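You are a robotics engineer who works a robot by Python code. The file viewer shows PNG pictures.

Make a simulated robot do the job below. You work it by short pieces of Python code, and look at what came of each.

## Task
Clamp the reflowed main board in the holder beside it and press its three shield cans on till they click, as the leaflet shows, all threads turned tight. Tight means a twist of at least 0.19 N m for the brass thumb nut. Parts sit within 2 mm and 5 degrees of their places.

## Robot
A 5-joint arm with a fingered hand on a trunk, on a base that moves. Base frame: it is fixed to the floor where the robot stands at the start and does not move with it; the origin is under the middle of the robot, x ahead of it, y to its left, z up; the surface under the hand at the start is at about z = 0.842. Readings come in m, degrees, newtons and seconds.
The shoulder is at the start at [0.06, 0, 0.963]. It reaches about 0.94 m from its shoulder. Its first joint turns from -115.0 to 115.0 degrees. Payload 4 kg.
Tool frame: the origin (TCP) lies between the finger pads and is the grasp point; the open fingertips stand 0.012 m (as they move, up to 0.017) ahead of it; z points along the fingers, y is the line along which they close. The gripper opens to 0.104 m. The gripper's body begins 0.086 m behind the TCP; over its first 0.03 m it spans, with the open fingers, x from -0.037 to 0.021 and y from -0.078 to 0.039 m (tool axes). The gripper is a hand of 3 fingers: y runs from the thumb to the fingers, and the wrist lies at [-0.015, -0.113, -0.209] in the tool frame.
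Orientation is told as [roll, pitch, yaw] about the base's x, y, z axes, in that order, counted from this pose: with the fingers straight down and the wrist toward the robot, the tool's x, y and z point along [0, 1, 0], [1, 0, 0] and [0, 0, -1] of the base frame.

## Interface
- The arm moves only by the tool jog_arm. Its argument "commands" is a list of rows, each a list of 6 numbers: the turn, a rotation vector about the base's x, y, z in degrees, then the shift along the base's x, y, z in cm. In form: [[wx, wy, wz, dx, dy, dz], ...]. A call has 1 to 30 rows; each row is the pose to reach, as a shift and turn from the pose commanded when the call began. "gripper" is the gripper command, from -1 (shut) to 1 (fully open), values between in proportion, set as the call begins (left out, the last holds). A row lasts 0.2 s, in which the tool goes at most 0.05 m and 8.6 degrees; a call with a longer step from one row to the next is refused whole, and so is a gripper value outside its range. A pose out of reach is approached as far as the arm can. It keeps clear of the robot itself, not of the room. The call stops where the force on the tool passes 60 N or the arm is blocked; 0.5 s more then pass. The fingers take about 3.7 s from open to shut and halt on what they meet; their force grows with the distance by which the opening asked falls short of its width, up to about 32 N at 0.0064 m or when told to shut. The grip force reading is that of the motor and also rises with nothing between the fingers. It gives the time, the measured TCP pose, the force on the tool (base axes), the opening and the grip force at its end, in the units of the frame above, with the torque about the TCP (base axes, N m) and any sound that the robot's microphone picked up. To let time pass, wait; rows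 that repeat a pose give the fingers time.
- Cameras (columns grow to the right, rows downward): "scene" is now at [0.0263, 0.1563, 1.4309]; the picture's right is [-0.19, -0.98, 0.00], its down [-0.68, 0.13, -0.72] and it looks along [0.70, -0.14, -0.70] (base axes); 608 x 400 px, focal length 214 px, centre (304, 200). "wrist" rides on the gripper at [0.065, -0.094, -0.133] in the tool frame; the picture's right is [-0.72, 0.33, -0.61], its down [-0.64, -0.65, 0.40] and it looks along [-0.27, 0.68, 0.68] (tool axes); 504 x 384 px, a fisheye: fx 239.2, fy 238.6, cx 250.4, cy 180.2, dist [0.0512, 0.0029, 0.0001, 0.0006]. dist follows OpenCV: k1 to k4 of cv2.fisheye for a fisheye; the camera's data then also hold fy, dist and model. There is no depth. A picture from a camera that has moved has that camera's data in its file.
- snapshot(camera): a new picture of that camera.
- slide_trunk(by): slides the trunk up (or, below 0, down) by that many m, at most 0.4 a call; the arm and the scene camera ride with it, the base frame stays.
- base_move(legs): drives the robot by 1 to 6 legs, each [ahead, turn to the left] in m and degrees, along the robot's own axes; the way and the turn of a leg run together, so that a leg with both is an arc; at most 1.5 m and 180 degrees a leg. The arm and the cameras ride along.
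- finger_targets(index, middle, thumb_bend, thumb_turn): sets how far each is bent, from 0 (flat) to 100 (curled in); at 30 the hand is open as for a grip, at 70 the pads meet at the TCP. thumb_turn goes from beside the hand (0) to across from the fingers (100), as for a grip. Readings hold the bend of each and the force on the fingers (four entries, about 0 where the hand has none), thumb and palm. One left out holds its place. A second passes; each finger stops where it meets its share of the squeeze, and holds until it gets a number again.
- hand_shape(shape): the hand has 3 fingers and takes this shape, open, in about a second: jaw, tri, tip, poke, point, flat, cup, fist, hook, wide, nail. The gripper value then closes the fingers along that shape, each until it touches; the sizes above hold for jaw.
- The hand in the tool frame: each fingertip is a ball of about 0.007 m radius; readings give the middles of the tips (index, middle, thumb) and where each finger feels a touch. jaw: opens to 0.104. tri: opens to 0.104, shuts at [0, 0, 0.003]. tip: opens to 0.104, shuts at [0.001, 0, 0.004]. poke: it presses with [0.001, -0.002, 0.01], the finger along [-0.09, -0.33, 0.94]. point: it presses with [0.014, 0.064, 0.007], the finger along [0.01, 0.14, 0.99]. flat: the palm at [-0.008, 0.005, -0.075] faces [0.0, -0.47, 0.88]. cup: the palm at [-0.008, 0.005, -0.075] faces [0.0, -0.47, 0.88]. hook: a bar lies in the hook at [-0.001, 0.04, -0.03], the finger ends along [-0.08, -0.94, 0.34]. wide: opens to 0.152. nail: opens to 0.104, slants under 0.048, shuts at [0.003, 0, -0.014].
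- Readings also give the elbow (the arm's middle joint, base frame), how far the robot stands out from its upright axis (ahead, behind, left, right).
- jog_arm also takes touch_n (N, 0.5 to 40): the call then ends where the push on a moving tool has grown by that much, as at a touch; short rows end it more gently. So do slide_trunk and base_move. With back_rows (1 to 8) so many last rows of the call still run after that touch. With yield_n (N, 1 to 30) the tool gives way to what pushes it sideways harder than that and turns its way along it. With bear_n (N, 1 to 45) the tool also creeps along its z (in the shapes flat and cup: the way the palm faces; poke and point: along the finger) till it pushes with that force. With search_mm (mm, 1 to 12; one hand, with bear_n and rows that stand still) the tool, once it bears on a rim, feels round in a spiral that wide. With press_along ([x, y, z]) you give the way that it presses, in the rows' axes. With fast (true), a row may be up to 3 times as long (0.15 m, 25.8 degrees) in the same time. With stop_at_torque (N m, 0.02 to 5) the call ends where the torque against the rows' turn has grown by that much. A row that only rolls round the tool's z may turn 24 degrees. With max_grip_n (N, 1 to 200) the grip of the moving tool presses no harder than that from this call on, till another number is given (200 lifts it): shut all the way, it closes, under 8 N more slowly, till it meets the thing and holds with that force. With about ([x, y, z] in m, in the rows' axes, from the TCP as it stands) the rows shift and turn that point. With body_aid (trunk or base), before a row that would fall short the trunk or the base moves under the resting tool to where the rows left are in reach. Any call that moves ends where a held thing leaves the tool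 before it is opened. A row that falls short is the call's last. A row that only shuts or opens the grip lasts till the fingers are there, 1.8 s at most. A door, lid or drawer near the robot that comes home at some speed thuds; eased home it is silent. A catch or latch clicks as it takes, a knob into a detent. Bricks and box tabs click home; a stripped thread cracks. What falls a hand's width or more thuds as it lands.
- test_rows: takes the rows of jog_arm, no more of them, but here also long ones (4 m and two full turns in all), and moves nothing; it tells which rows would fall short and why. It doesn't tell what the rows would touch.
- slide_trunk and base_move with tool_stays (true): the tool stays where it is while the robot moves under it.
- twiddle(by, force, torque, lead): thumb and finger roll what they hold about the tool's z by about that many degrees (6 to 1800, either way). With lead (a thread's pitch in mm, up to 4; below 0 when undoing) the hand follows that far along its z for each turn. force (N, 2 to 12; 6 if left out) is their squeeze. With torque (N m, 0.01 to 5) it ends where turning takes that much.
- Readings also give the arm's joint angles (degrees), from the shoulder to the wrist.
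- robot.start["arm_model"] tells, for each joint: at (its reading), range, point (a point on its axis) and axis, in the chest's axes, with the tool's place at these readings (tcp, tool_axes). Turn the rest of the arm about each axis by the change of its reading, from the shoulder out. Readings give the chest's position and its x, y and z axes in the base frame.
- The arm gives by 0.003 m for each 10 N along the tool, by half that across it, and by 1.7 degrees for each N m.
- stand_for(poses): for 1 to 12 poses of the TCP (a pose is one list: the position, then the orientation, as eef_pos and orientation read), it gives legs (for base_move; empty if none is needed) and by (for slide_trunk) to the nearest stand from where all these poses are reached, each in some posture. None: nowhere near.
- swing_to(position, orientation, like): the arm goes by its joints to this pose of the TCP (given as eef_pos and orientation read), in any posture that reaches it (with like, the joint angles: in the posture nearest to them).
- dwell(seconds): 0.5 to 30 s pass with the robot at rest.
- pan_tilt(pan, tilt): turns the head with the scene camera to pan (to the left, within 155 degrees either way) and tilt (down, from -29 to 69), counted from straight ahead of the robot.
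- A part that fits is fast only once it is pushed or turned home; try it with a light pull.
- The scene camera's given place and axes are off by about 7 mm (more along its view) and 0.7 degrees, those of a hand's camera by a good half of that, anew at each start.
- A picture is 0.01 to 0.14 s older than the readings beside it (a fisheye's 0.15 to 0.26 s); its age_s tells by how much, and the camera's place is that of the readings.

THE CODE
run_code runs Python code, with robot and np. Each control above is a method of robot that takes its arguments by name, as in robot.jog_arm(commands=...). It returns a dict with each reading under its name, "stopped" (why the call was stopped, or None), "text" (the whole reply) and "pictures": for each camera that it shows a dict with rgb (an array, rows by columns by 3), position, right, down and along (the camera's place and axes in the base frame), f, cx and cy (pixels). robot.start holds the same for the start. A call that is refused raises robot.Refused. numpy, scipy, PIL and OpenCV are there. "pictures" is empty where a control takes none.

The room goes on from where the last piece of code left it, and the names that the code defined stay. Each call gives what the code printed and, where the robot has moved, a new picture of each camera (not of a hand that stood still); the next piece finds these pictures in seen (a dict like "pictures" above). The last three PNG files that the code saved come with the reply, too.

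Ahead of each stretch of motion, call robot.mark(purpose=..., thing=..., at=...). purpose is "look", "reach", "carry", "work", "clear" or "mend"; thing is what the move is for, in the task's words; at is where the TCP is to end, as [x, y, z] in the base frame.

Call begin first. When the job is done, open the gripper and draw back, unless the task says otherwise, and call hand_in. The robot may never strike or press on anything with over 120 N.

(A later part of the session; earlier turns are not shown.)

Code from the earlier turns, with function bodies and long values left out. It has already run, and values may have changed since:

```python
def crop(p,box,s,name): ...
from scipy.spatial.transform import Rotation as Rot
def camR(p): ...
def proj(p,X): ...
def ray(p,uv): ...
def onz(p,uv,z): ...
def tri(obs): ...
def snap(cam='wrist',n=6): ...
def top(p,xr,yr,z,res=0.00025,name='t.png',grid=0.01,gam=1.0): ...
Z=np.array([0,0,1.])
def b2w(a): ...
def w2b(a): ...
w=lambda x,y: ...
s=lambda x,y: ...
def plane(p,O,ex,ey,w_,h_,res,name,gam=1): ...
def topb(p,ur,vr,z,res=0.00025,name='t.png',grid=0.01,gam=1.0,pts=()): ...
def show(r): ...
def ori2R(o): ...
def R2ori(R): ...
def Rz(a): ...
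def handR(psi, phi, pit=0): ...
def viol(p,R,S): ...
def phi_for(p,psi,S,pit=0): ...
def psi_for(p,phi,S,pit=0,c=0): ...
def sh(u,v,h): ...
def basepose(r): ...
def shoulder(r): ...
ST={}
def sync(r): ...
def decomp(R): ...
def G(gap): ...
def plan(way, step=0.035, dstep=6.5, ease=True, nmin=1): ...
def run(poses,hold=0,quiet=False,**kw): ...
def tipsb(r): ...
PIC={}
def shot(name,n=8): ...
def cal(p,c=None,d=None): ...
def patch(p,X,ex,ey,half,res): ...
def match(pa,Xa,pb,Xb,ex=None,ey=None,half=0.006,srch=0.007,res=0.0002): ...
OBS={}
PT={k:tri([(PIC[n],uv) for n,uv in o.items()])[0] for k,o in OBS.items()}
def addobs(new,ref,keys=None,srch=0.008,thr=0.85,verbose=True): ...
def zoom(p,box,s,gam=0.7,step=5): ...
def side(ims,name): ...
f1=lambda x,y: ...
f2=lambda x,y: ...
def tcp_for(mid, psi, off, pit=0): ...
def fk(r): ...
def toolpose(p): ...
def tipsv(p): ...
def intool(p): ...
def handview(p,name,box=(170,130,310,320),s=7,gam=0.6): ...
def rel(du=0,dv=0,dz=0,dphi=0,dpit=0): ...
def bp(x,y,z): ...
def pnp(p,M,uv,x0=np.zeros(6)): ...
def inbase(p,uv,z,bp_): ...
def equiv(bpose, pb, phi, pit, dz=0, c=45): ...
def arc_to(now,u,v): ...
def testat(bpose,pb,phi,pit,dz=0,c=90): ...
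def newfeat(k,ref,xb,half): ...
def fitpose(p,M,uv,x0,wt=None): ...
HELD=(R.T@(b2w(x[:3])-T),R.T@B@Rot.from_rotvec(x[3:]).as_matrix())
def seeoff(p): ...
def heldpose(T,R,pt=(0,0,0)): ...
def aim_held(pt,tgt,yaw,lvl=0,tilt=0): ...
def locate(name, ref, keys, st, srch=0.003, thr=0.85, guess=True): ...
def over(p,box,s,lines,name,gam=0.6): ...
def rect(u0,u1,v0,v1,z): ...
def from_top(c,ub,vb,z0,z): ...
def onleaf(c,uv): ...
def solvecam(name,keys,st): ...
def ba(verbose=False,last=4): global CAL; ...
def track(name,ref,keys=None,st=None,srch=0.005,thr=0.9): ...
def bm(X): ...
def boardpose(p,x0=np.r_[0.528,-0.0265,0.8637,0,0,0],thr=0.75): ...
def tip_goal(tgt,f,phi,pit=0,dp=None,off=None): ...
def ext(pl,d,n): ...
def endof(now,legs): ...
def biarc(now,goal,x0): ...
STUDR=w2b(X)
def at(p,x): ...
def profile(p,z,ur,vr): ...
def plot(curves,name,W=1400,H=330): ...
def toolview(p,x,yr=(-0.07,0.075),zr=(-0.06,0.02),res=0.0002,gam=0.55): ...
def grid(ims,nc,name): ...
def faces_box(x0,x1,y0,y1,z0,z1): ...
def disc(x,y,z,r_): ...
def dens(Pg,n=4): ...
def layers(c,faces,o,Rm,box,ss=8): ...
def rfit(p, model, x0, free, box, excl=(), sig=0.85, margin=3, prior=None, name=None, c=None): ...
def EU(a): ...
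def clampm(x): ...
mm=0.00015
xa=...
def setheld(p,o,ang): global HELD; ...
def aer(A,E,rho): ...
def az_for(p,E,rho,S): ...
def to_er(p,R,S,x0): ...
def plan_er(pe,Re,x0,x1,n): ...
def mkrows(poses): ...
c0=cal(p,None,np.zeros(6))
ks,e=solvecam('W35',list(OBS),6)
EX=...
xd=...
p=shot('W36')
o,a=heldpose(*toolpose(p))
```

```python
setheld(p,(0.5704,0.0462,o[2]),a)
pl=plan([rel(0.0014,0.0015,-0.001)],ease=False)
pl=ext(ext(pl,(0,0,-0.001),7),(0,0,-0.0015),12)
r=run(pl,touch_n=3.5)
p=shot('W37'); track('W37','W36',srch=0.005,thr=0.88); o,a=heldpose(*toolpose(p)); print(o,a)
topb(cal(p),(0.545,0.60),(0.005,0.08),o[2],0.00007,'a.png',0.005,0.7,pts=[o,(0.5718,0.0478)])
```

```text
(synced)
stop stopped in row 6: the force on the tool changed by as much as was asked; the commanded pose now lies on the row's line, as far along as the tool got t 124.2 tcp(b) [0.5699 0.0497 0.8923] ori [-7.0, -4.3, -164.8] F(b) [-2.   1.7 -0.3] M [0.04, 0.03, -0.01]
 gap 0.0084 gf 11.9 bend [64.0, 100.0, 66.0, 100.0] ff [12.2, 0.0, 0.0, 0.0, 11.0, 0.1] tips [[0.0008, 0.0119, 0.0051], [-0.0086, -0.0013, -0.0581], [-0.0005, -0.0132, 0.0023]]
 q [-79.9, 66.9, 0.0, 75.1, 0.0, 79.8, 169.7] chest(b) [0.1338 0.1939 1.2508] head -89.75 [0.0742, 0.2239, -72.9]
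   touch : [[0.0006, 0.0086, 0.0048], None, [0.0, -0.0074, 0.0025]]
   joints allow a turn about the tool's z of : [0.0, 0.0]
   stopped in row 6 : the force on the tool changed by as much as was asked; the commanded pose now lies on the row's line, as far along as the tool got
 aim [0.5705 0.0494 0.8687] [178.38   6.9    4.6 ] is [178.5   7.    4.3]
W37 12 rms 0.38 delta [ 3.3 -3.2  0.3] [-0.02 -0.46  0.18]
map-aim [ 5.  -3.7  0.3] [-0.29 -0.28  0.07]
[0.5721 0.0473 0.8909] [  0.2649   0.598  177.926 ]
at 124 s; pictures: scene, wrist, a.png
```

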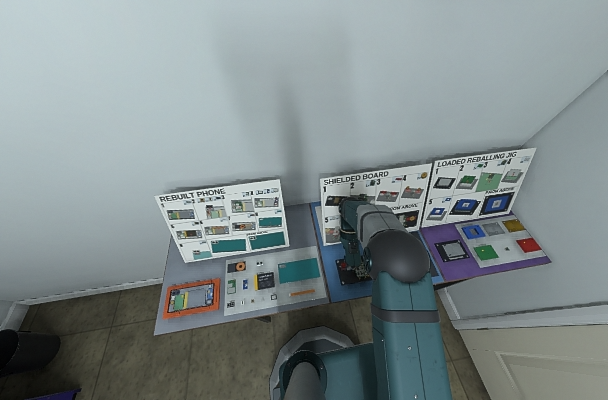

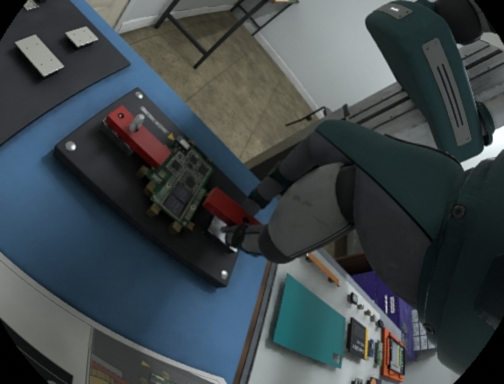

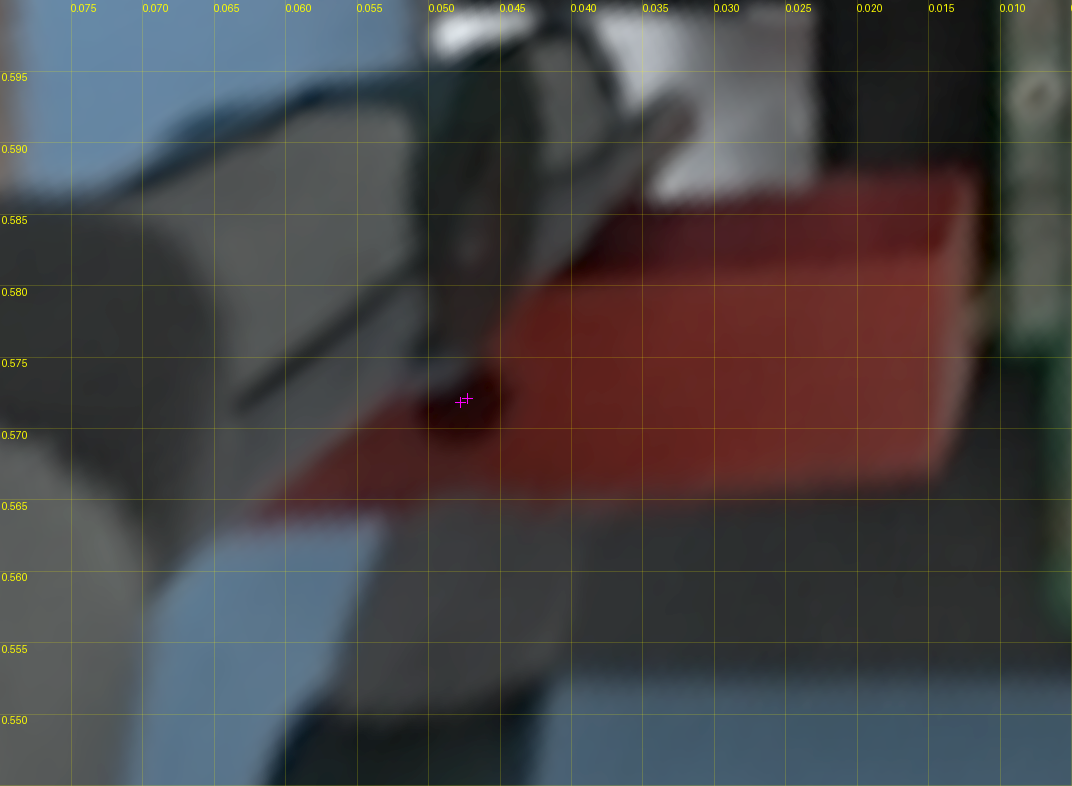

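```python
robot.mark(purpose="work",thing="left red clamp",at=list(ST['p']-Z*0.02))
pl=plan([rel(-0.0007,0.0007,-0.0005)],ease=False)
pl=ext(pl,(0,0,-0.0015),7)
r=run(pl,hold=2,touch_n=5)
p=shot('W38'); track('W38','W36',srch=0.005,thr=0.88); o,a=heldpose(*toolpose(p)); print(o,a)
topb(cal(p),(0.545,0.60),(0.005,0.08),o[2],0.00007,'a.png',0.005,0.7,pts=[o,(0.5718,0.0478)])
```

```text
stop None t 126.3 tcp(b) [0.5701 0.0509 0.8822] ori [-6.8, -4.3, -164.8] F(b) [-0.2 -0.5 -0.1] M [0.01, 0.0, -0.01]
 gap 0.0084 gf 11.9 bend [65.0, 100.0, 66.0, 100.0] ff [11.8, 0.0, 0.0, 0.0, 11.9, 0.0] tips [[0.0008, 0.0119, 0.0051], [-0.0086, -0.0013, -0.0581], [-0.0005, -0.0132, 0.0023]]
 q [-80.0, 68.2, 0.0, 74.6, 0.0, 79.1, 169.7] chest(b) [0.1338 0.1938 1.2509] head -89.75 [0.0742, 0.2239, -72.9]
   mean force : [-0.28, 0.29, -0.38]
   touch : [[0.0014, 0.0074, 0.0036], None, [0.0001, -0.0075, 0.0025]]
   joints allow a turn about the tool's z of : [0.0, 0.0]
 aim [0.5692 0.0504 0.8813] [178.62   7.     4.3 ] is [178.5   6.8   4.3]
W38 9 rms 0.24 delta [ 2.8 -4.4  2.2] [ 0.11 -0.2  -0.07]
map-aim [ 5.6 -3.9  0.9] [-0.25 -0.28 -0.21]
[0.572  0.0478 0.8806] [  0.2274   0.5969 177.7611]
at 126 s; pictures: scene, wrist, a.png
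```

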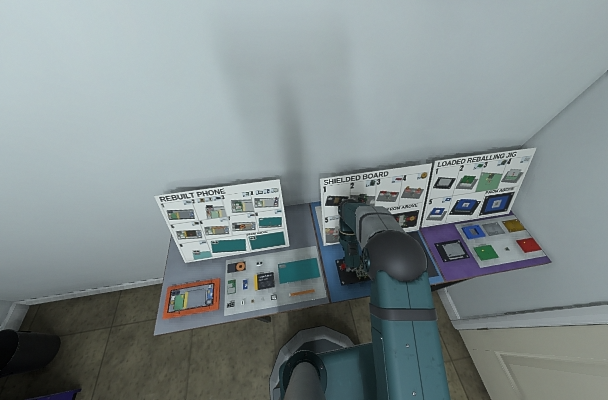

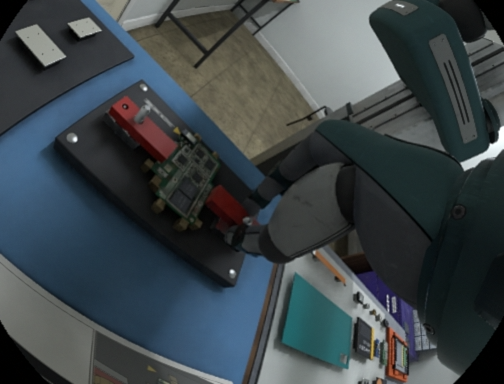

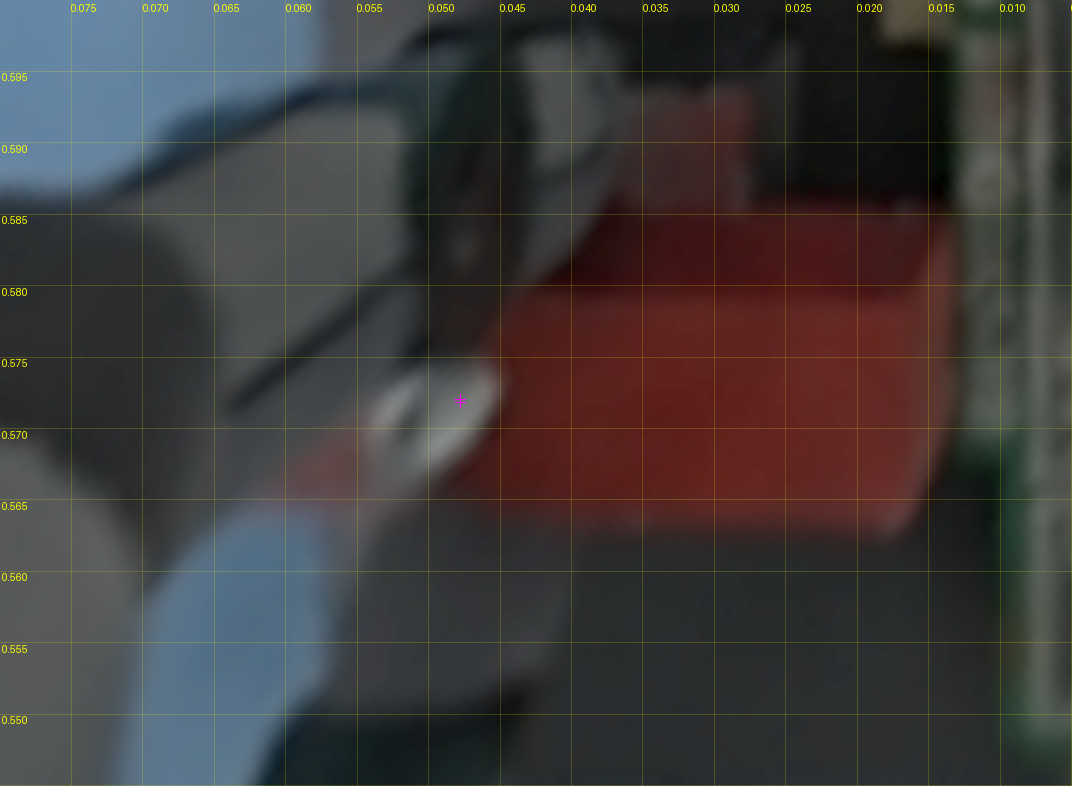

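```python
r=run(ext([],(0,0,-0.0012),11),touch_n=4)
p=shot('W39'); track('W39','W36',srch=0.005,thr=0.88); o,a=heldpose(*toolpose(p)); print(o,a)
topb(cal(p),(0.52,0.61),(-0.085,0.08),0.8715,0.00012,'a.png',0.005,0.6,pts=[(0.5718,0.0478),STUDR])
```

```text
(synced)
stop stopped in row 11: the force on the tool changed by as much as was asked; the commanded pose now lies on the row's line, as far along as the tool got t 129.0 tcp(b) [0.5699 0.0494 0.8734] ori [-6.8, -4.4, -164.8] F(b) [-1.1 -0.3  1.6] M [0.01, 0.03, -0.01]
 gap 0.0084 gf 11.6 bend [66.0, 100.0, 66.0, 100.0] ff [13.0, 0.1, 0.0, 0.1, 11.5, 0.0] tips [[0.0009, 0.0111, 0.0041], [-0.0086, -0.0013, -0.0581], [-0.0002, -0.0138, 0.0029]]
 q [-80.0, 69.5, 0.0, 73.6, 0.0, 78.8, 169.7] chest(b) [0.1336 0.1939 1.2508] head -89.75 [0.0742, 0.2239, -73.0]
   touch : [[-0.0005, 0.0073, 0.0041], None, [0.0003, -0.0089, 0.0035]]
   joints allow a turn about the tool's z of : [0.0, 0.0]
   stopped in row 11 : the force on the tool changed by as much as was asked; the commanded pose now lies on the row's line, as far along as the tool got
 aim [0.5692 0.0504 0.8681] [178.63   7.     4.3 ] is [178.5   6.8   4.4]
W39 9 rms 0.28 delta [ 2.9 -3.   1.4] [ 0.1 -0.2 -0. ]
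map-aim [ 4.7 -2.6 -0.2] [-0.08 -0.31 -0.05]
[0.5718 0.048  0.8715] [  0.2527   0.5199 177.8167]
at 129 s; pictures: scene, wrist, a.png
```

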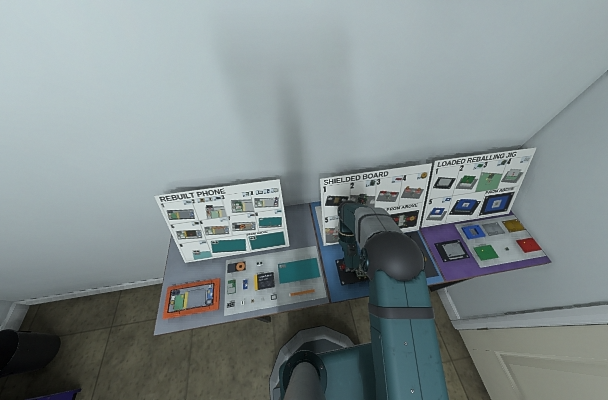

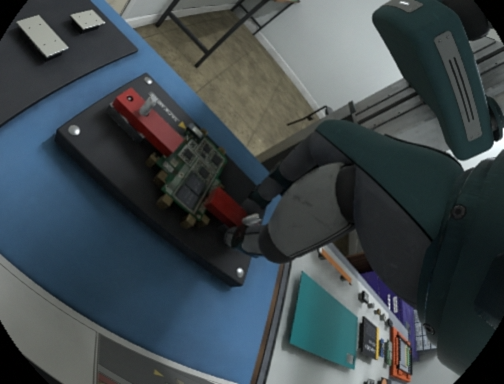

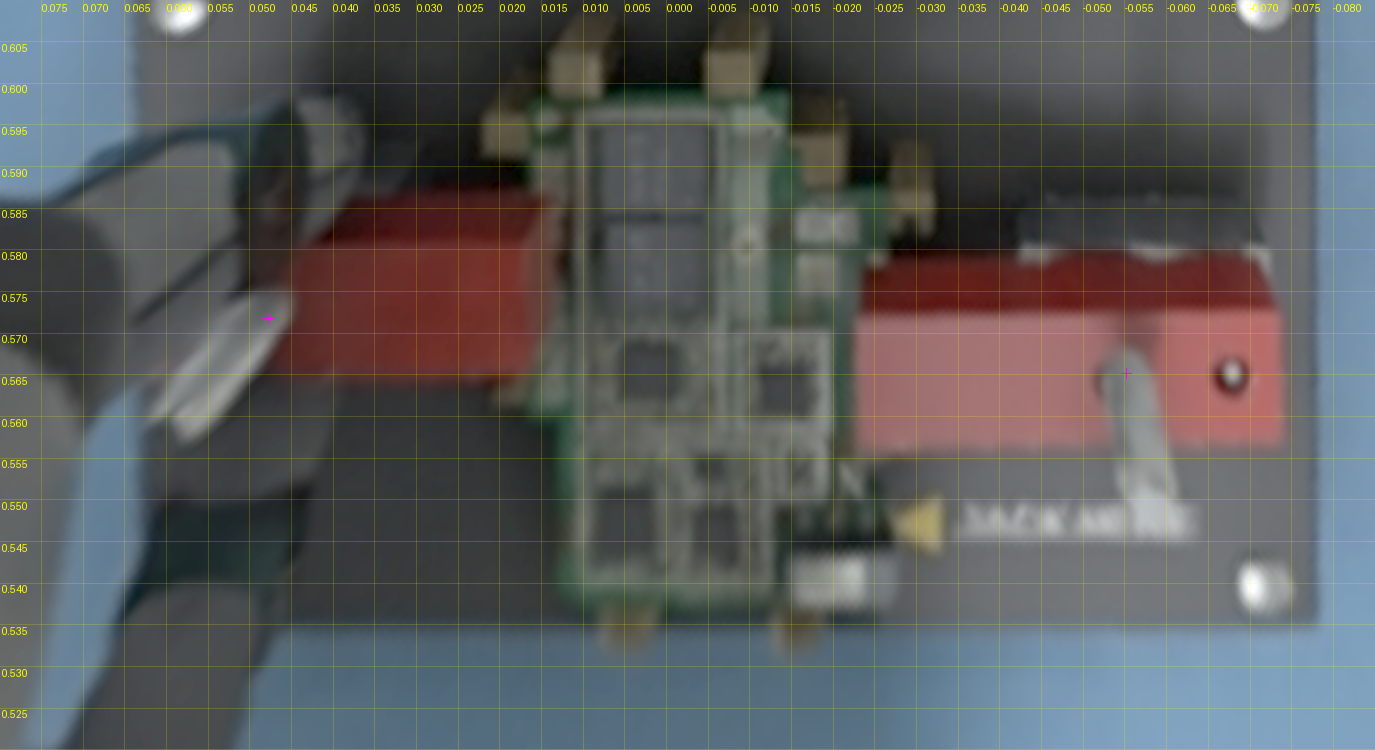

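```python
robot.mark(purpose="clear",thing="left red clamp",at=list(b2w([0.565,0.045,0.915])))
r=run([(ST['p'],ST['R'])],hold=1,gripper=G(0.028),quiet=True)
r=run(plan([rel(0,0,0.028),rel(-0.005,-0.005,0.045)],step=0.02),gripper=G(0.036),quiet=True)
robot.mark(purpose="reach",thing="brass thumb nut",at=list(b2w([0.567,-0.225,0.86])))
pe=b2w([0.562,-0.215,0.90]); Re=handR(psi_for(pe,0,ST['S'],1.5,-40),0,1.5)
pm=b2w([0.56,-0.085,0.925]); x=(38,85); Rm=aer(az_for(pm,*x,ST['S']),*x)
pl1=plan_er(pm,Rm,[76,169],x,16); sv=(ST['p'],ST['R']); ST['p'],ST['R']=pl1[-1]; pl2=plan_er(pe,Re,x,[0,0],16); ST['p'],ST['R']=sv
# one flowing path: even steps through the middle
a=to_er(ST['p'],ST['R'],ST['S'],[76,169]); b=to_er(pe,Re,ST['S'],[0,0]); wts=np.r_[0.6,np.ones(27),0.8,0.35]; pl=[]
for t in np.cumsum(wts)/wts.sum():
    q=ST['p']+(pe-ST['p'])*t+Z*0.06*t*(1-t); x=a+(b-a)*t; pl.append((q,aer(az_for(q,*x,ST['S']),*x)))
st_=[np.degrees(Rot.from_matrix(pl[i+1][1]@pl[i][1].T).magnitude()) for i in range(29)]; print(max(st_))
tx=robot.test_rows(commands=mkrows(pl))['text']; print(tx)
if tx.startswith('every') and max(st_)<8.55:
    r=run(pl)
    p=shot('W40'); p['delta']=PIC['W34']['delta'].copy(); track('W40','W18',st=6,srch=0.008,thr=0.88); print(tipsv(p))
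    topb(cal(p),(0.50,0.61),(-0.29,-0.18),0.8596,0.00012,'a.png',0.01,0.7,pts=tipsv(p))
```

```text
[ 78.8798 169.8107] [38. 85.]
[38. 85.] [-1.5    -0.0034]
6.251122838088399
every row is in reach
fingertips at the last pose, as now bent (base frame): [[0.622, -0.053, 0.896], [0.592, -0.05, 0.946], [0.576, -0.034, 0.895]]
stop None t 138.2 tcp(b) [ 0.5617 -0.2134  0.8991] ori [0.0, -1.3, -23.8] F(b) [ 0.6 -0.4 -0.3] M [-0.03, 0.04, 0.01]
 gap 0.0324 gf 0.0 bend [56.0, 93.0, 57.0, 100.0] ff [0.0, 0.1, 0.0, 0.1, 0.1, 0.1] tips [[-0.0001, 0.0236, 0.0037], [-0.009, -0.0024, -0.0475], [-0.0011, -0.0264, 0.0035]]
 q [-49.2, 51.7, 0.0, 110.5, 0.0, -20.5, 0.0] chest(b) [0.1336 0.1939 1.2509] head -89.75 [0.0742, 0.2239, -72.9]
   joints allow a turn about the tool's z of : [0.0, 0.0]
 aim [ 0.562 -0.215  0.9  ] [-40.74   0.     1.5 ] is [-40.5  -0.    1.3]
W40 16 rms 0.19 delta [5.  2.3 3.2] [ 1.05  0.14 -1.3 ]
map-aim [ 3.2  5.4 -0.6] [ 1.2  -0.1  -1.13]
[[ 0.5828 -0.2254  0.896 ]
 [ 0.5564 -0.2148  0.9467]
 [ 0.5449 -0.1928  0.8955]]
at 138 s; pictures: scene, wrist, a.png
```

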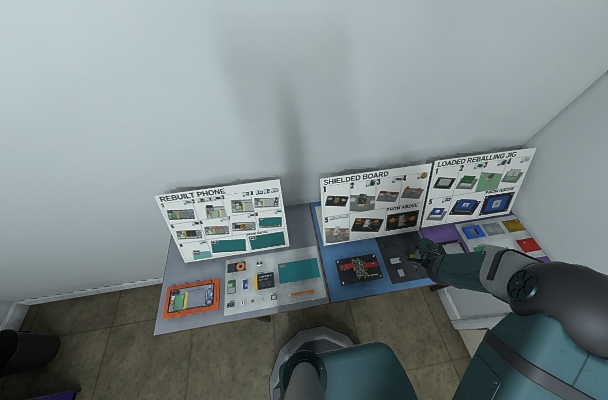

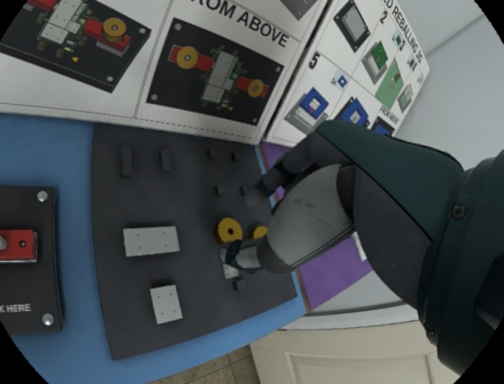

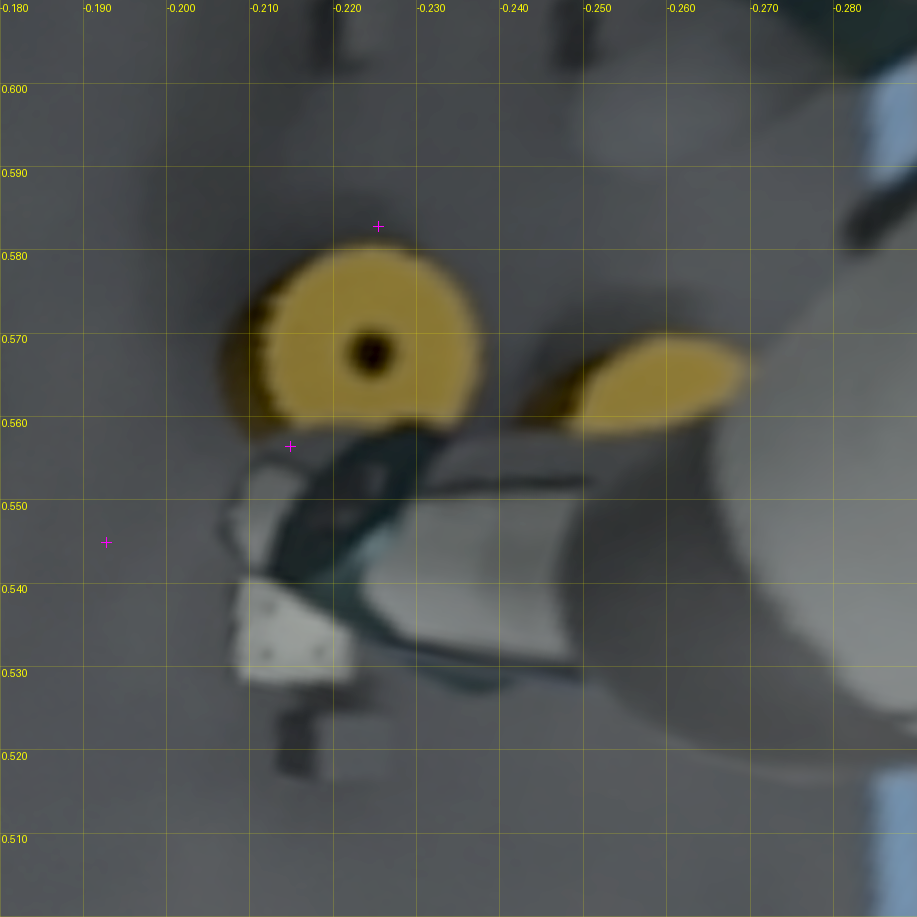

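```python
NUT1=(0.5674,-0.2247); NUT2=(0.5565,-0.2617)
def mid(r): return (np.array(r['fingertips'][0])+r['fingertips'][2])/2
t=tip_goal((*NUT1,0.870),0,0.8,0.5,off=(0,-0.0005,0.0035))
r=run(plan([t],step=0.012),quiet=True)
p=shot('W41'); track('W41','W40',srch=0.006,thr=0.88); tv=tipsv(p); print(tv,(tv[0]+tv[2])/2,decomp(toolpose(p)[1]))
topb(cal(p),(0.50,0.61),(-0.29,-0.18),0.8596,0.00012,'a.png',0.01,0.7,pts=tipsv(p))
```

```text
drop matNL W41 9 rms 0.18 delta [3.1 1.8 0. ] [-0.13  0.25  0.03]
map-aim [ 3.2  2.9 -0.2] [0.06 0.26 0.13]
[[ 0.5856 -0.2429  0.8703]
 [ 0.5604 -0.232   0.9215]
 [ 0.547  -0.2112  0.8703]] [ 0.5663 -0.2271  0.8703] (np.float64(-40.48973114295729), np.float64(0.9211703537798671), np.float64(0.2590997900752744))
at 140 s; pictures: scene, wrist, a.png
```

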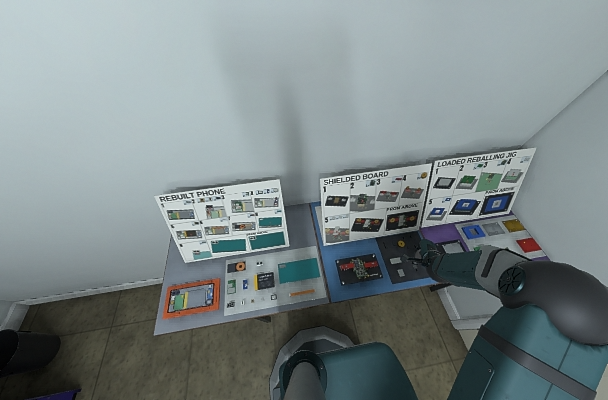

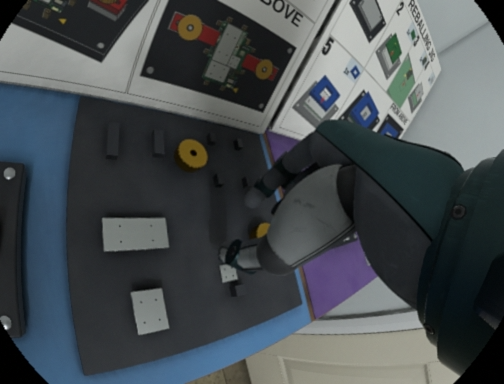

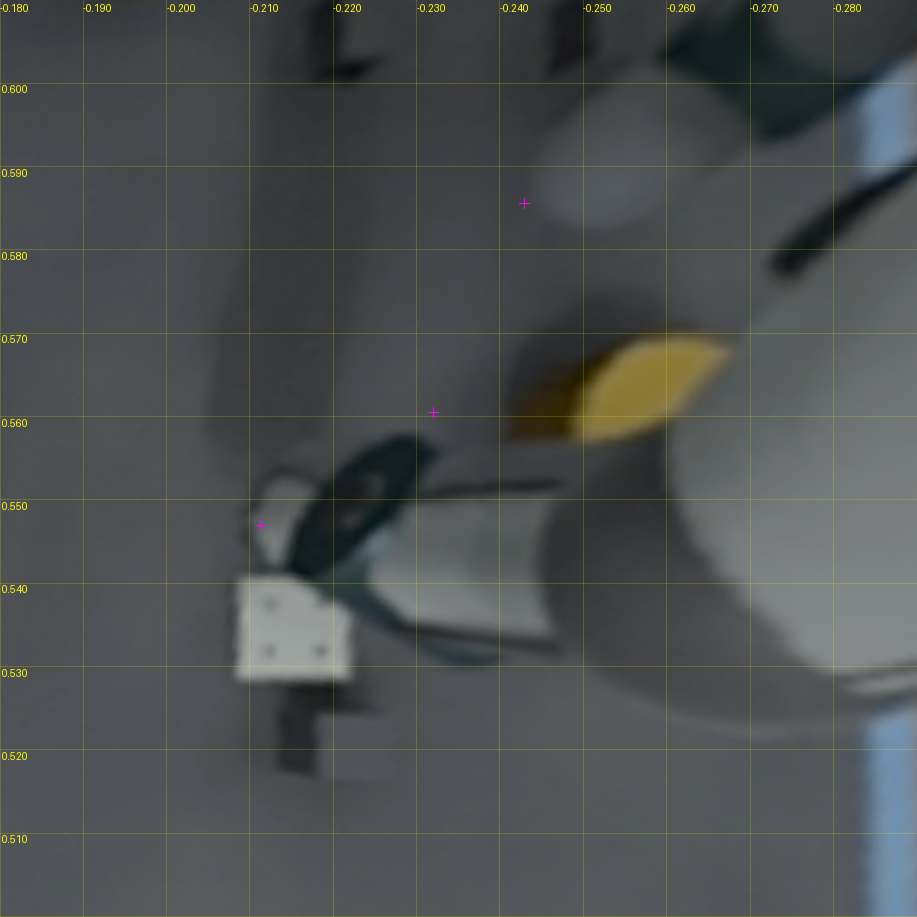

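```python
print(r['text'])
p=shot('W41b'); p['delta']=PIC['W41']['delta']; p['st']=6
side([topb(cal(PIC[n]),(0.50,0.68),(-0.29,-0.17),0.8596,0.00017,None,0.01,0.7,pts=tipsv(PIC[n])) for n in ('W40','W41b')],'a.png')
zoom(p,(160,120,290,310),6,0.6).save('b.png')
```

```text
time_s: 139.7
eef_pos: [0.6071, -0.0582, 0.8732]
orientation: [-0.7, -0.6, -23.9]
force: [-0.4, 0.5, -0.5]
moment: [0.02, 0.0, -0.02]
finger_gap: 0.0324
grasp_force: 0.0
shape: tip
bend: [56.0, 93.0, 57.0, 100.0]
finger forces: [0.0, 0.0, 0.0, 0.0, 0.1, 0.1]
fingertips: [[-0.0001, 0.0236, 0.0037], [-0.009, -0.0024, -0.0475], [-0.0011, -0.0264, 0.0035]]
joint angles: [-48.2, 56.4, 0.0, 105.5, 0.0, -19.3, -1.2]
elbow: [0.3607, 0.0364, 1.4053]
joints allow a turn about the tool's z of: [0.0, 0.0]
trunk travel left (down, up): [-0.763, 0.227]
robot x, y, heading: [0.0742, 0.2239, -72.9]
stands out: [0.469, 0.286, 0.474, 0.326]
chest position: [0.0723, 0.224, 1.2509]
chest axes: [[0.2915, -0.9566, 0.0], [0.9566, 0.2915, -0.0002], [0.0002, 0.0, 1.0]]
head pan, tilt: [79.9, 57.9]
at 140 s; pictures: a.png, b.png
```

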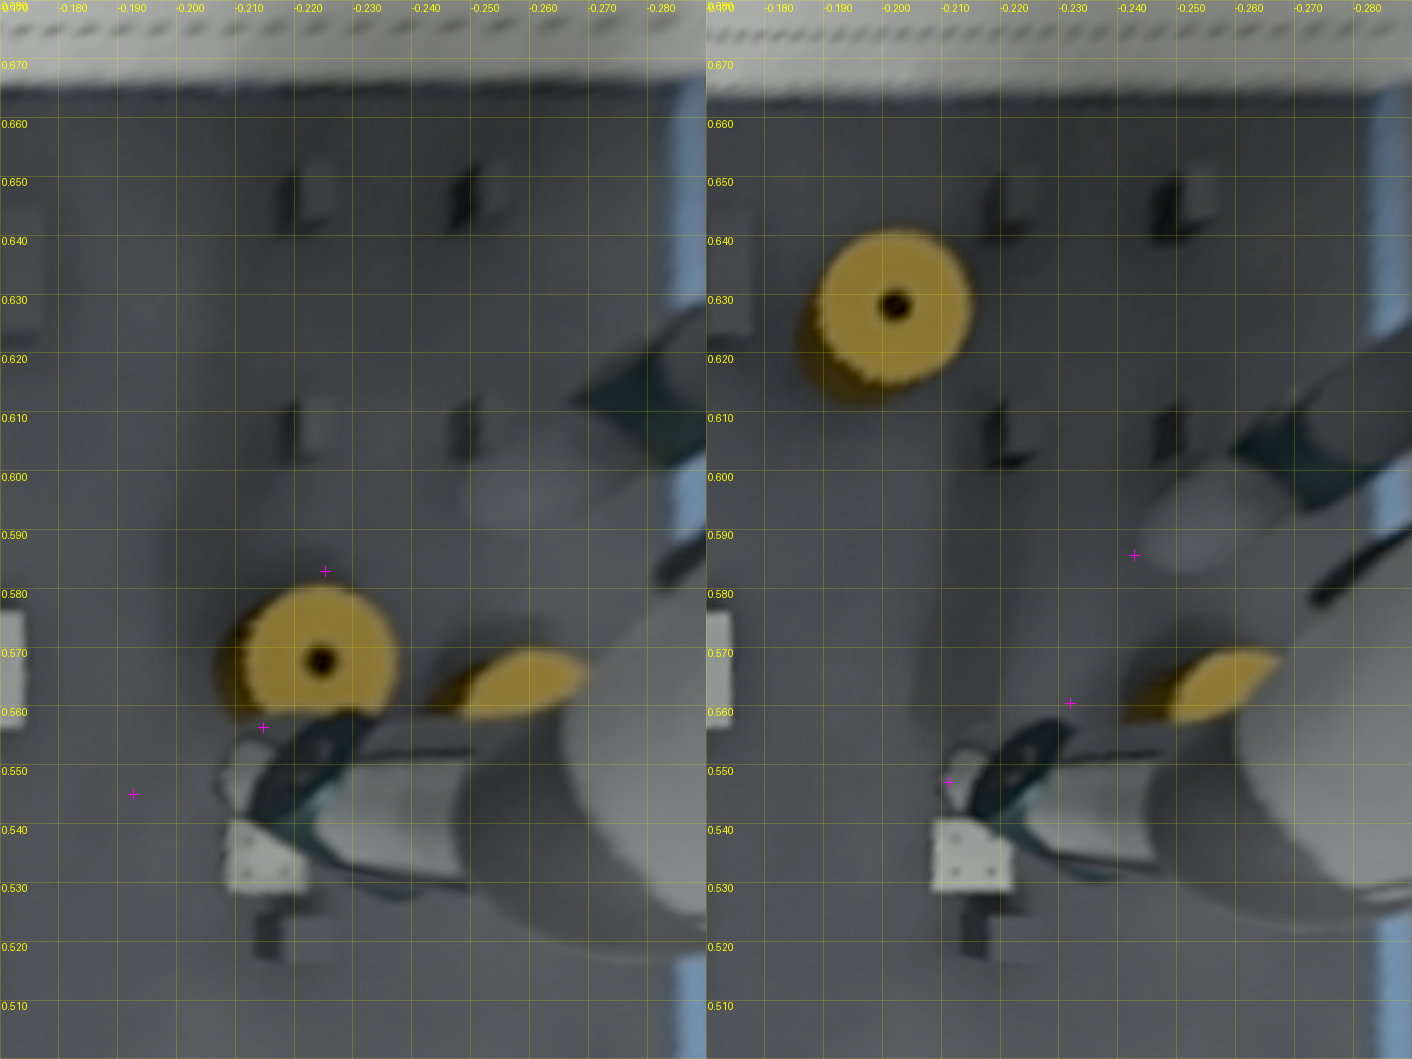

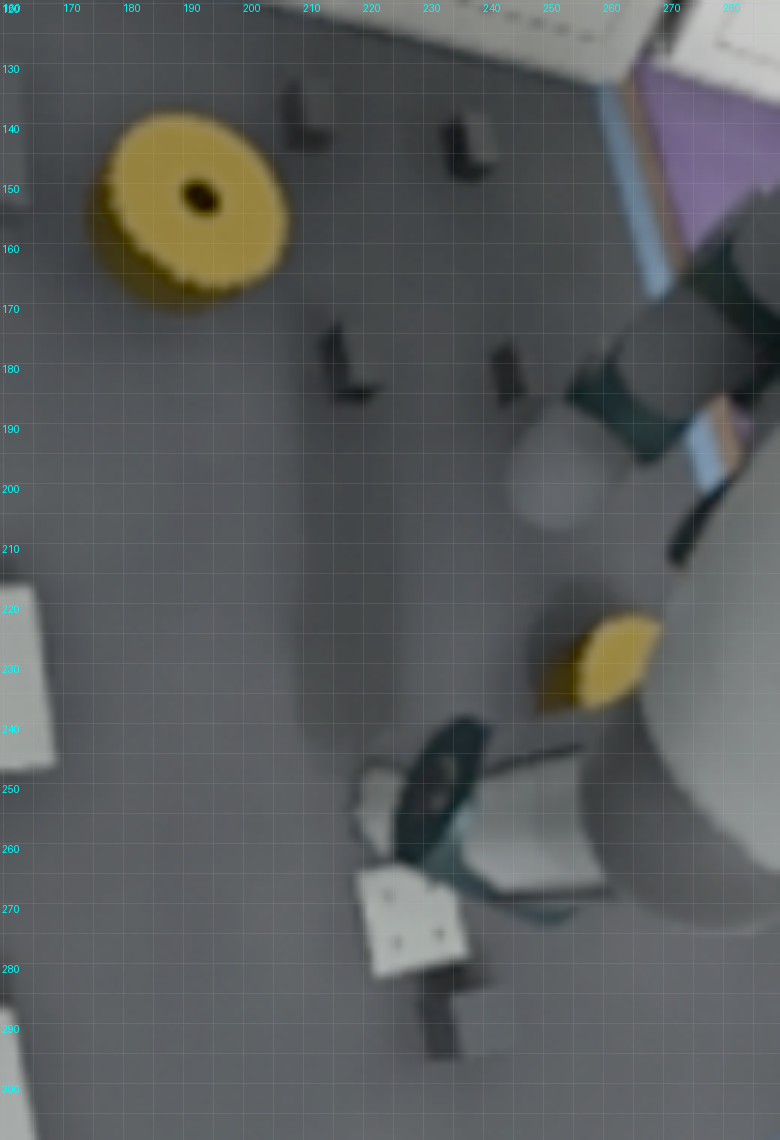

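```python
NUT1=(0.6279,-0.2021)
robot.mark(purpose="mend",thing="brass thumb nut",at=list(b2w([*NUT1,0.86])))
t=tip_goal((*NUT1,0.875),0,0.3,0.5,off=(0,-0.0005,0.0035))
r=run(plan([rel(0.012,0.004,0.01),(t[0]-0.005,t[1]-0.002,t[2]+0.005,t[3],t[4]),t],step=0.016),quiet=True)
p=shot('W42'); track('W42','W41',srch=0.006,thr=0.88); tv=tipsv(p); print(tv,(tv[0]+tv[2])/2,decomp(toolpose(p)[1]))
topb(cal(p),(0.58,0.68),(-0.25,-0.15),0.8596,0.00012,'a.png',0.01,0.7,pts=tipsv(p))
```

```text
W42 8 rms 0.24 delta [ 1.4  0.2 -0.2] [-0.2   0.18 -0.04]
map-aim [ 1.6  2.6 -0.6] [-0.18 -0.02  0.1 ]
[[ 0.6459 -0.2166  0.8747]
 [ 0.6194 -0.2081  0.9257]
 [ 0.6046 -0.1883  0.8744]] [ 0.6253 -0.2024  0.8745] (np.float64(-35.53535750264322), np.float64(0.43454093130880633), np.float64(0.6165673600488152))
at 141 s; pictures: scene, wrist, a.png
```

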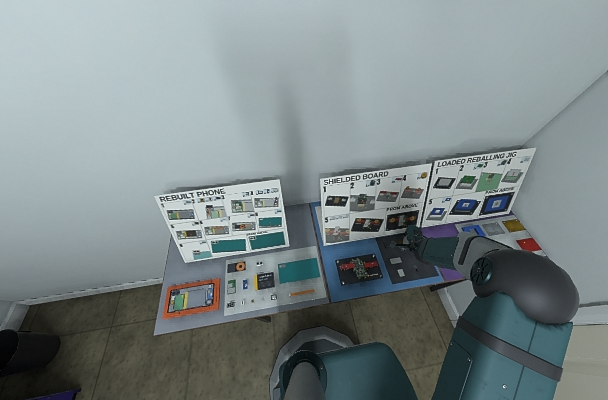

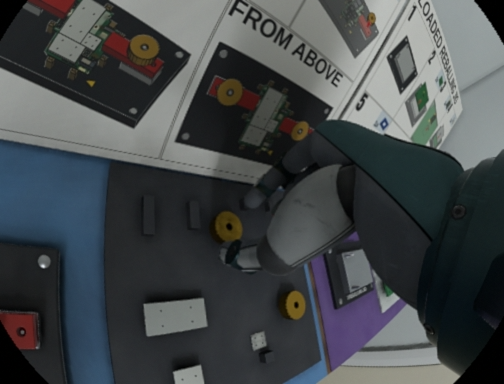

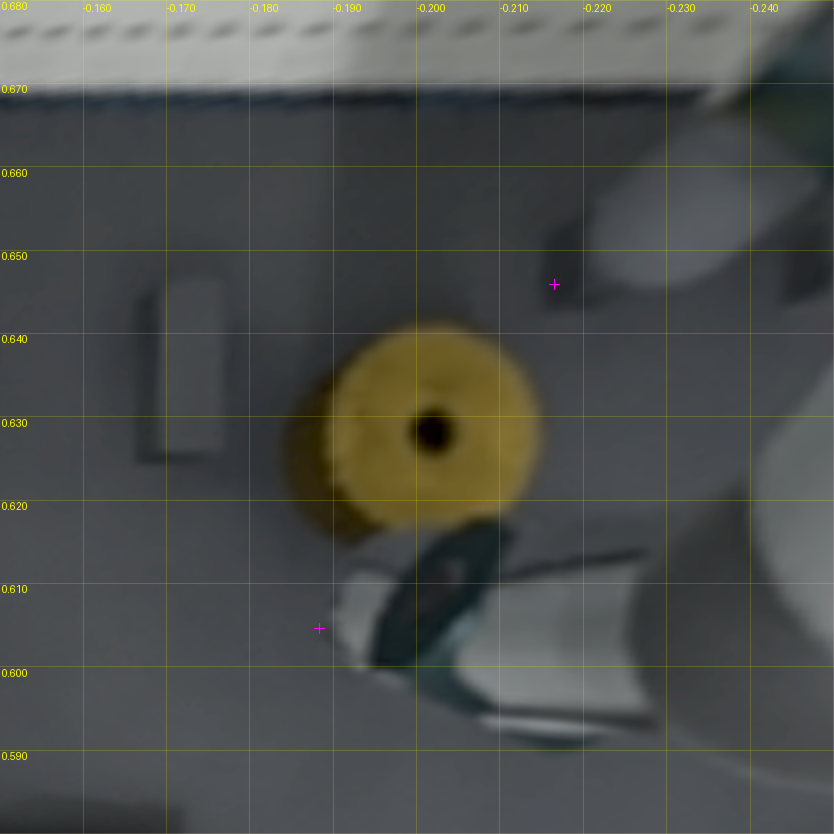

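```python
robot.mark(purpose="reach",thing="brass thumb nut",at=list(b2w([*NUT1,0.86])))
pl=plan([rel(0.0022,0.0008,-0.004),rel(0.0022,0.0008,-0.015)],step=0.004,ease=False)
r=run(ext(pl,(0,0,-0.0011),3),touch_n=3,quiet=True); print(r['stopped'],r.get('touch'))
p=shot('W43'); track('W43','W42',srch=0.006,thr=0.88); tv=tipsv(p); m_=(tv[0]+tv[2])/2; print(m_)
if m_[2]<0.858 and np.hypot(m_[0]-0.6282,m_[1]+0.2019)<0.0025:
    r=run([(ST['p'],ST['R'])],hold=2,gripper=-1,max_grip_n=8)
    p=shot('W44'); track('W44','W43',srch=0.005,thr=0.88); print(tipsv(p))
side([topb(cal(q),(0.595,0.66),(-0.235,-0.17),0.8596,0.0001,None,0.005,0.7,pts=tipsv(q)) for q in (PIC['W43'],p)],'a.png')
```

```text
None None
W43 8 rms 0.24 delta [2.2 2.  1.3] [-0.12  0.12 -0.05]
map-aim [ 2.1  2.6 -0.6] [-0.08 -0.01 -0.06]
[ 0.6279 -0.2016  0.8562]
stop None t 144.9 tcp(b) [ 0.6271 -0.204   0.86  ] ori [-0.2, -0.7, -18.8] F(b) [-0.2  0.6  0. ] M [-0.01, -0.01, -0.01]
 gap 0.0204 gf 7.7 bend [63.0, 97.0, 61.0, 100.0] ff [7.4, 0.0, 0.1, 0.0, 7.4, 0.0] tips [[0.0011, 0.0159, 0.0033], [-0.0077, -0.0028, -0.0546], [0.0001, -0.0194, 0.0027]]
 q [-54.0, 61.0, 0.0, 97.0, 0.0, -15.7, -0.3] chest(b) [0.1337 0.1938 1.2509] head -89.75 [0.0742, 0.2239, -72.9]
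   mean force : [0.14, -0.09, 0.14]
   touch : [[0.0012, 0.011, 0.0041], None, [-0.0017, -0.0139, 0.003]]
   joints allow a turn about the tool's z of : [0.0, 0.0]
 aim [ 0.6273 -0.2045  0.8604] [-35.45   0.3    0.5 ] is [-35.5   0.2   0.7]
W44 8 rms 0.27 delta [2.3 1.8 1.1] [-0.1   0.1  -0.03]
map-aim [ 2.4  2.5 -0.9] [-0.07 -0.04 -0.05]
[[ 0.6433 -0.2104  0.8564]
 [ 0.6227 -0.2061  0.9142]
 [ 0.6139 -0.1907  0.8567]]
at 145 s; pictures: scene, wrist, a.png
```

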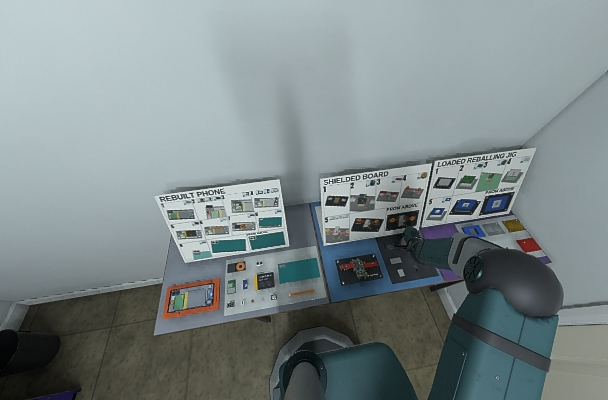

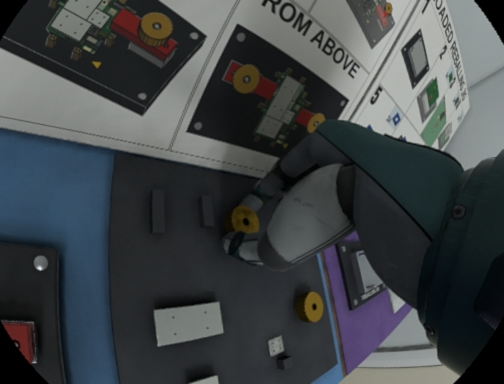

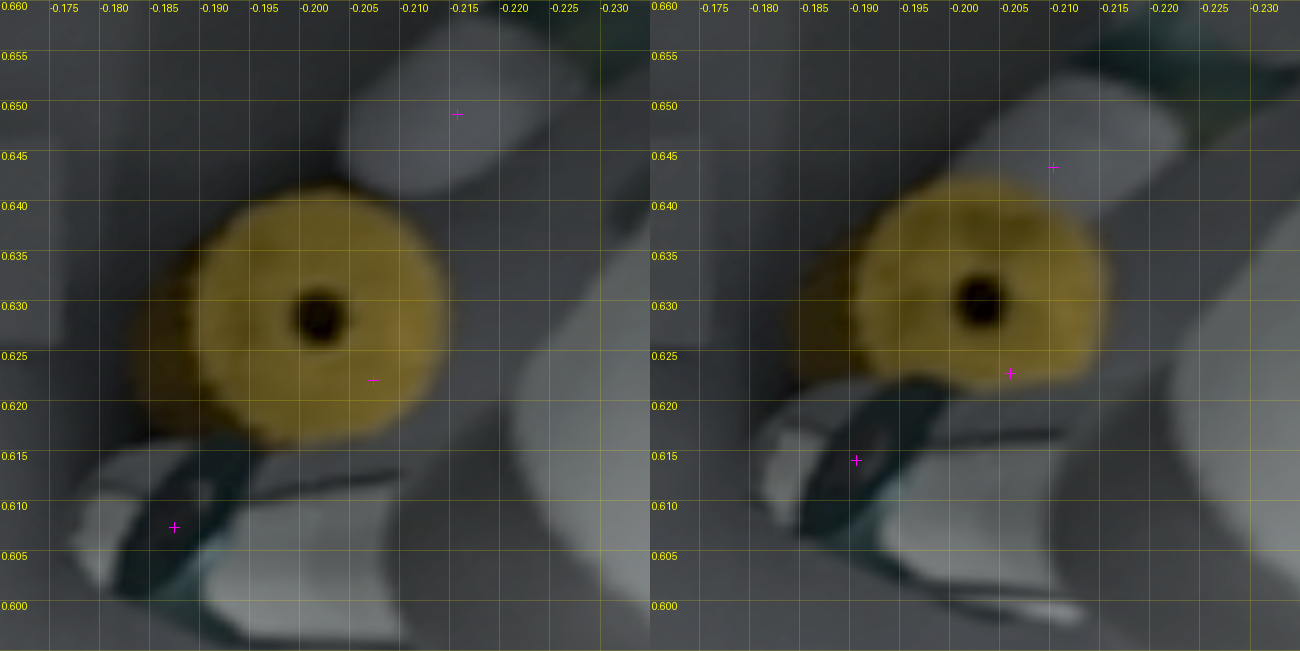

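```python
robot.mark(purpose="carry",thing="brass thumb nut",at=list(b2w([0.565,-0.0552,0.898])))
setheld(p,(0.6299,-0.2030,0.8596),(0,0,decomp(toolpose(p)[1])[0])); print(HELD[0])
t=tip_goal((0.565,-0.0552,0.905),0,0.3,0.8,off=HELD[0],dp=(0.002,-0.001,-0.0008))
r=run(plan([rel(0,0,0.02),rel(-0.012,0.03,0.052),(t[0]+0.004,t[1]-0.012,t[2]+0.008,t[3],t[4]),t],step=0.03),hold=1,quiet=True)
p=shot('W45'); p['delta']=np.r_[b2w([0.002,-0.001,0]),0,0,0]; track('W45','W23',['jack','here','scrNL','scrFL','l22','l24','l25','l26'],st=6,srch=0.007,thr=0.86)
addobs('W45','W1',keys=['tri','scrNR','med','bigL','bigR','matNL'],srch=0.003,thr=0.88); print(solvecam('W45',list(OBS),6)); seeoff(p)
o,a=heldpose(*toolpose(p)); print(o,a)
topb(cal(p),(0.535,0.595),(-0.085,-0.025),o[2],0.00007,'a.png',0.005,0.7,pts=[o,STUDR])
```

```text
[-0.0007  0.0008 -0.    ]
W45 8 rms 0.21 delta [-1.  -2.7 -1.3] [ 0.12 -0.29  0.29]
map-aim [ 0.8 -0.1 -2.4] [ 0.15 -0.59  0.3 ]
tri 0.81 [ 0.  -0.6  0. ] | scrNR 0.9 [ 0.5 -0.2  0. ] | med 0.98 [0.9 0.8 0. ] | bigL 0.67 [-0.9 -1.   0. ] | bigR 0 [0. 0. 0.] | matNL 0.98 [1.5 0.6 0. ] | 
(['scrNR', 'jack', 'here', 'matNL', 'med', 'scrNL', 'scrFL', 'l22', 'l24', 'l25', 'l26'], array([[-0.2287,  0.0735],
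       [-0.1463, -0.1585],
       [-0.0176, -0.0494],
       [ 0.1348,  0.6988],
       [ 0.001 ,  0.1587],
       [ 1.1275,  0.1796],
       [ 0.1538, -0.2772],
       [-0.1613, -0.3205],
       [ 0.0585,  0.1362],
       [-0.0422, -0.0366],
       [-0.1817, -0.163 ]]))
map-aim [ 0.5  0.3 -1.8] [-0.1  -0.45  0.11]
[ 0.5635 -0.0539  0.904 ] [  0.1361  -0.6816 -24.8855]
at 148 s; pictures: scene, wrist, a.png
```

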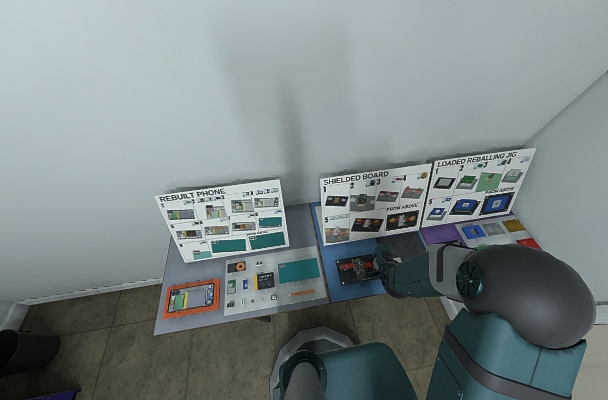

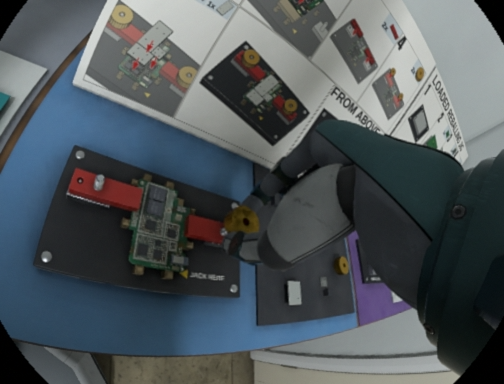

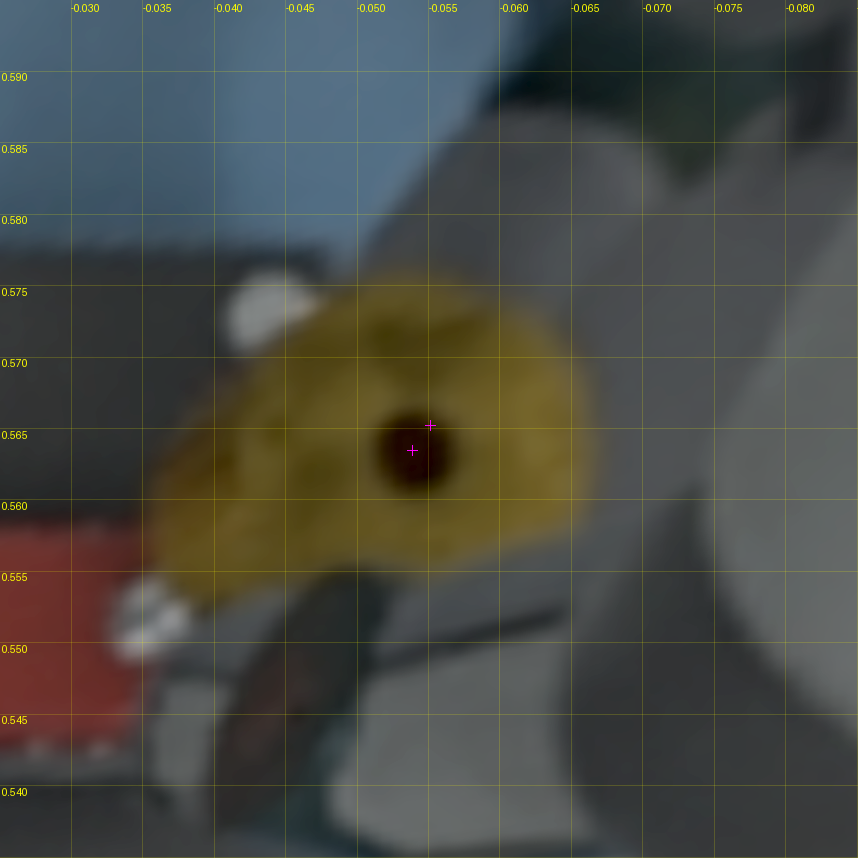

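```python
pl=plan([rel(0.0016,-0.001,-0.0015)],ease=False)
r=run(ext(pl,(0,0,-0.001),9),touch_n=2.5)
p=shot('W46'); track('W46','W45',srch=0.005,thr=0.88); o,a=heldpose(*toolpose(p)); print(o,a)
topb(cal(p),(0.535,0.595),(-0.085,-0.025),o[2],0.00007,'a.png',0.005,0.7,pts=[o,STUDR])
```

```text
stop None t 149.9 tcp(b) [ 0.5647 -0.0532  0.8953] ori [-0.2, -1.1, -8.3] F(b) [-0.4 -0.9  0.4] M [-0.04, 0.02, 0.01]
 gap 0.0186 gf 7.6 bend [63.0, 100.0, 62.0, 100.0] ff [7.1, 0.1, 0.0, 0.0, 7.8, 0.0] tips [[-0.0004, 0.0156, 0.0038], [-0.0075, -0.0024, -0.0585], [0.0013, -0.0194, 0.003]]
 q [-64.4, 47.9, 0.0, 125.8, 0.0, -31.7, -0.4] chest(b) [0.1336 0.1938 1.2509] head -89.75 [0.0742, 0.2239, -73.0]
   touch : [[0.001, 0.0115, 0.0037], None, [-0.0002, -0.0142, 0.0023]]
   joints allow a turn about the tool's z of : [0.0, 0.0]
 aim [ 0.5642 -0.0543  0.8953] [-25.02   0.3    0.8 ] is [-25.    0.2   1.1]
drop here W46 10 rms 0.34 delta [ 0.3 -0.1  1.2] [-0.16 -0.23  0.23]
map-aim [ 1.3 -0.2 -0.7] [-0.14 -0.41  0.12]
[ 0.5659 -0.0554  0.8946] [  0.0805  -0.6637 -24.9051]
at 150 s; pictures: scene, wrist, a.png
```

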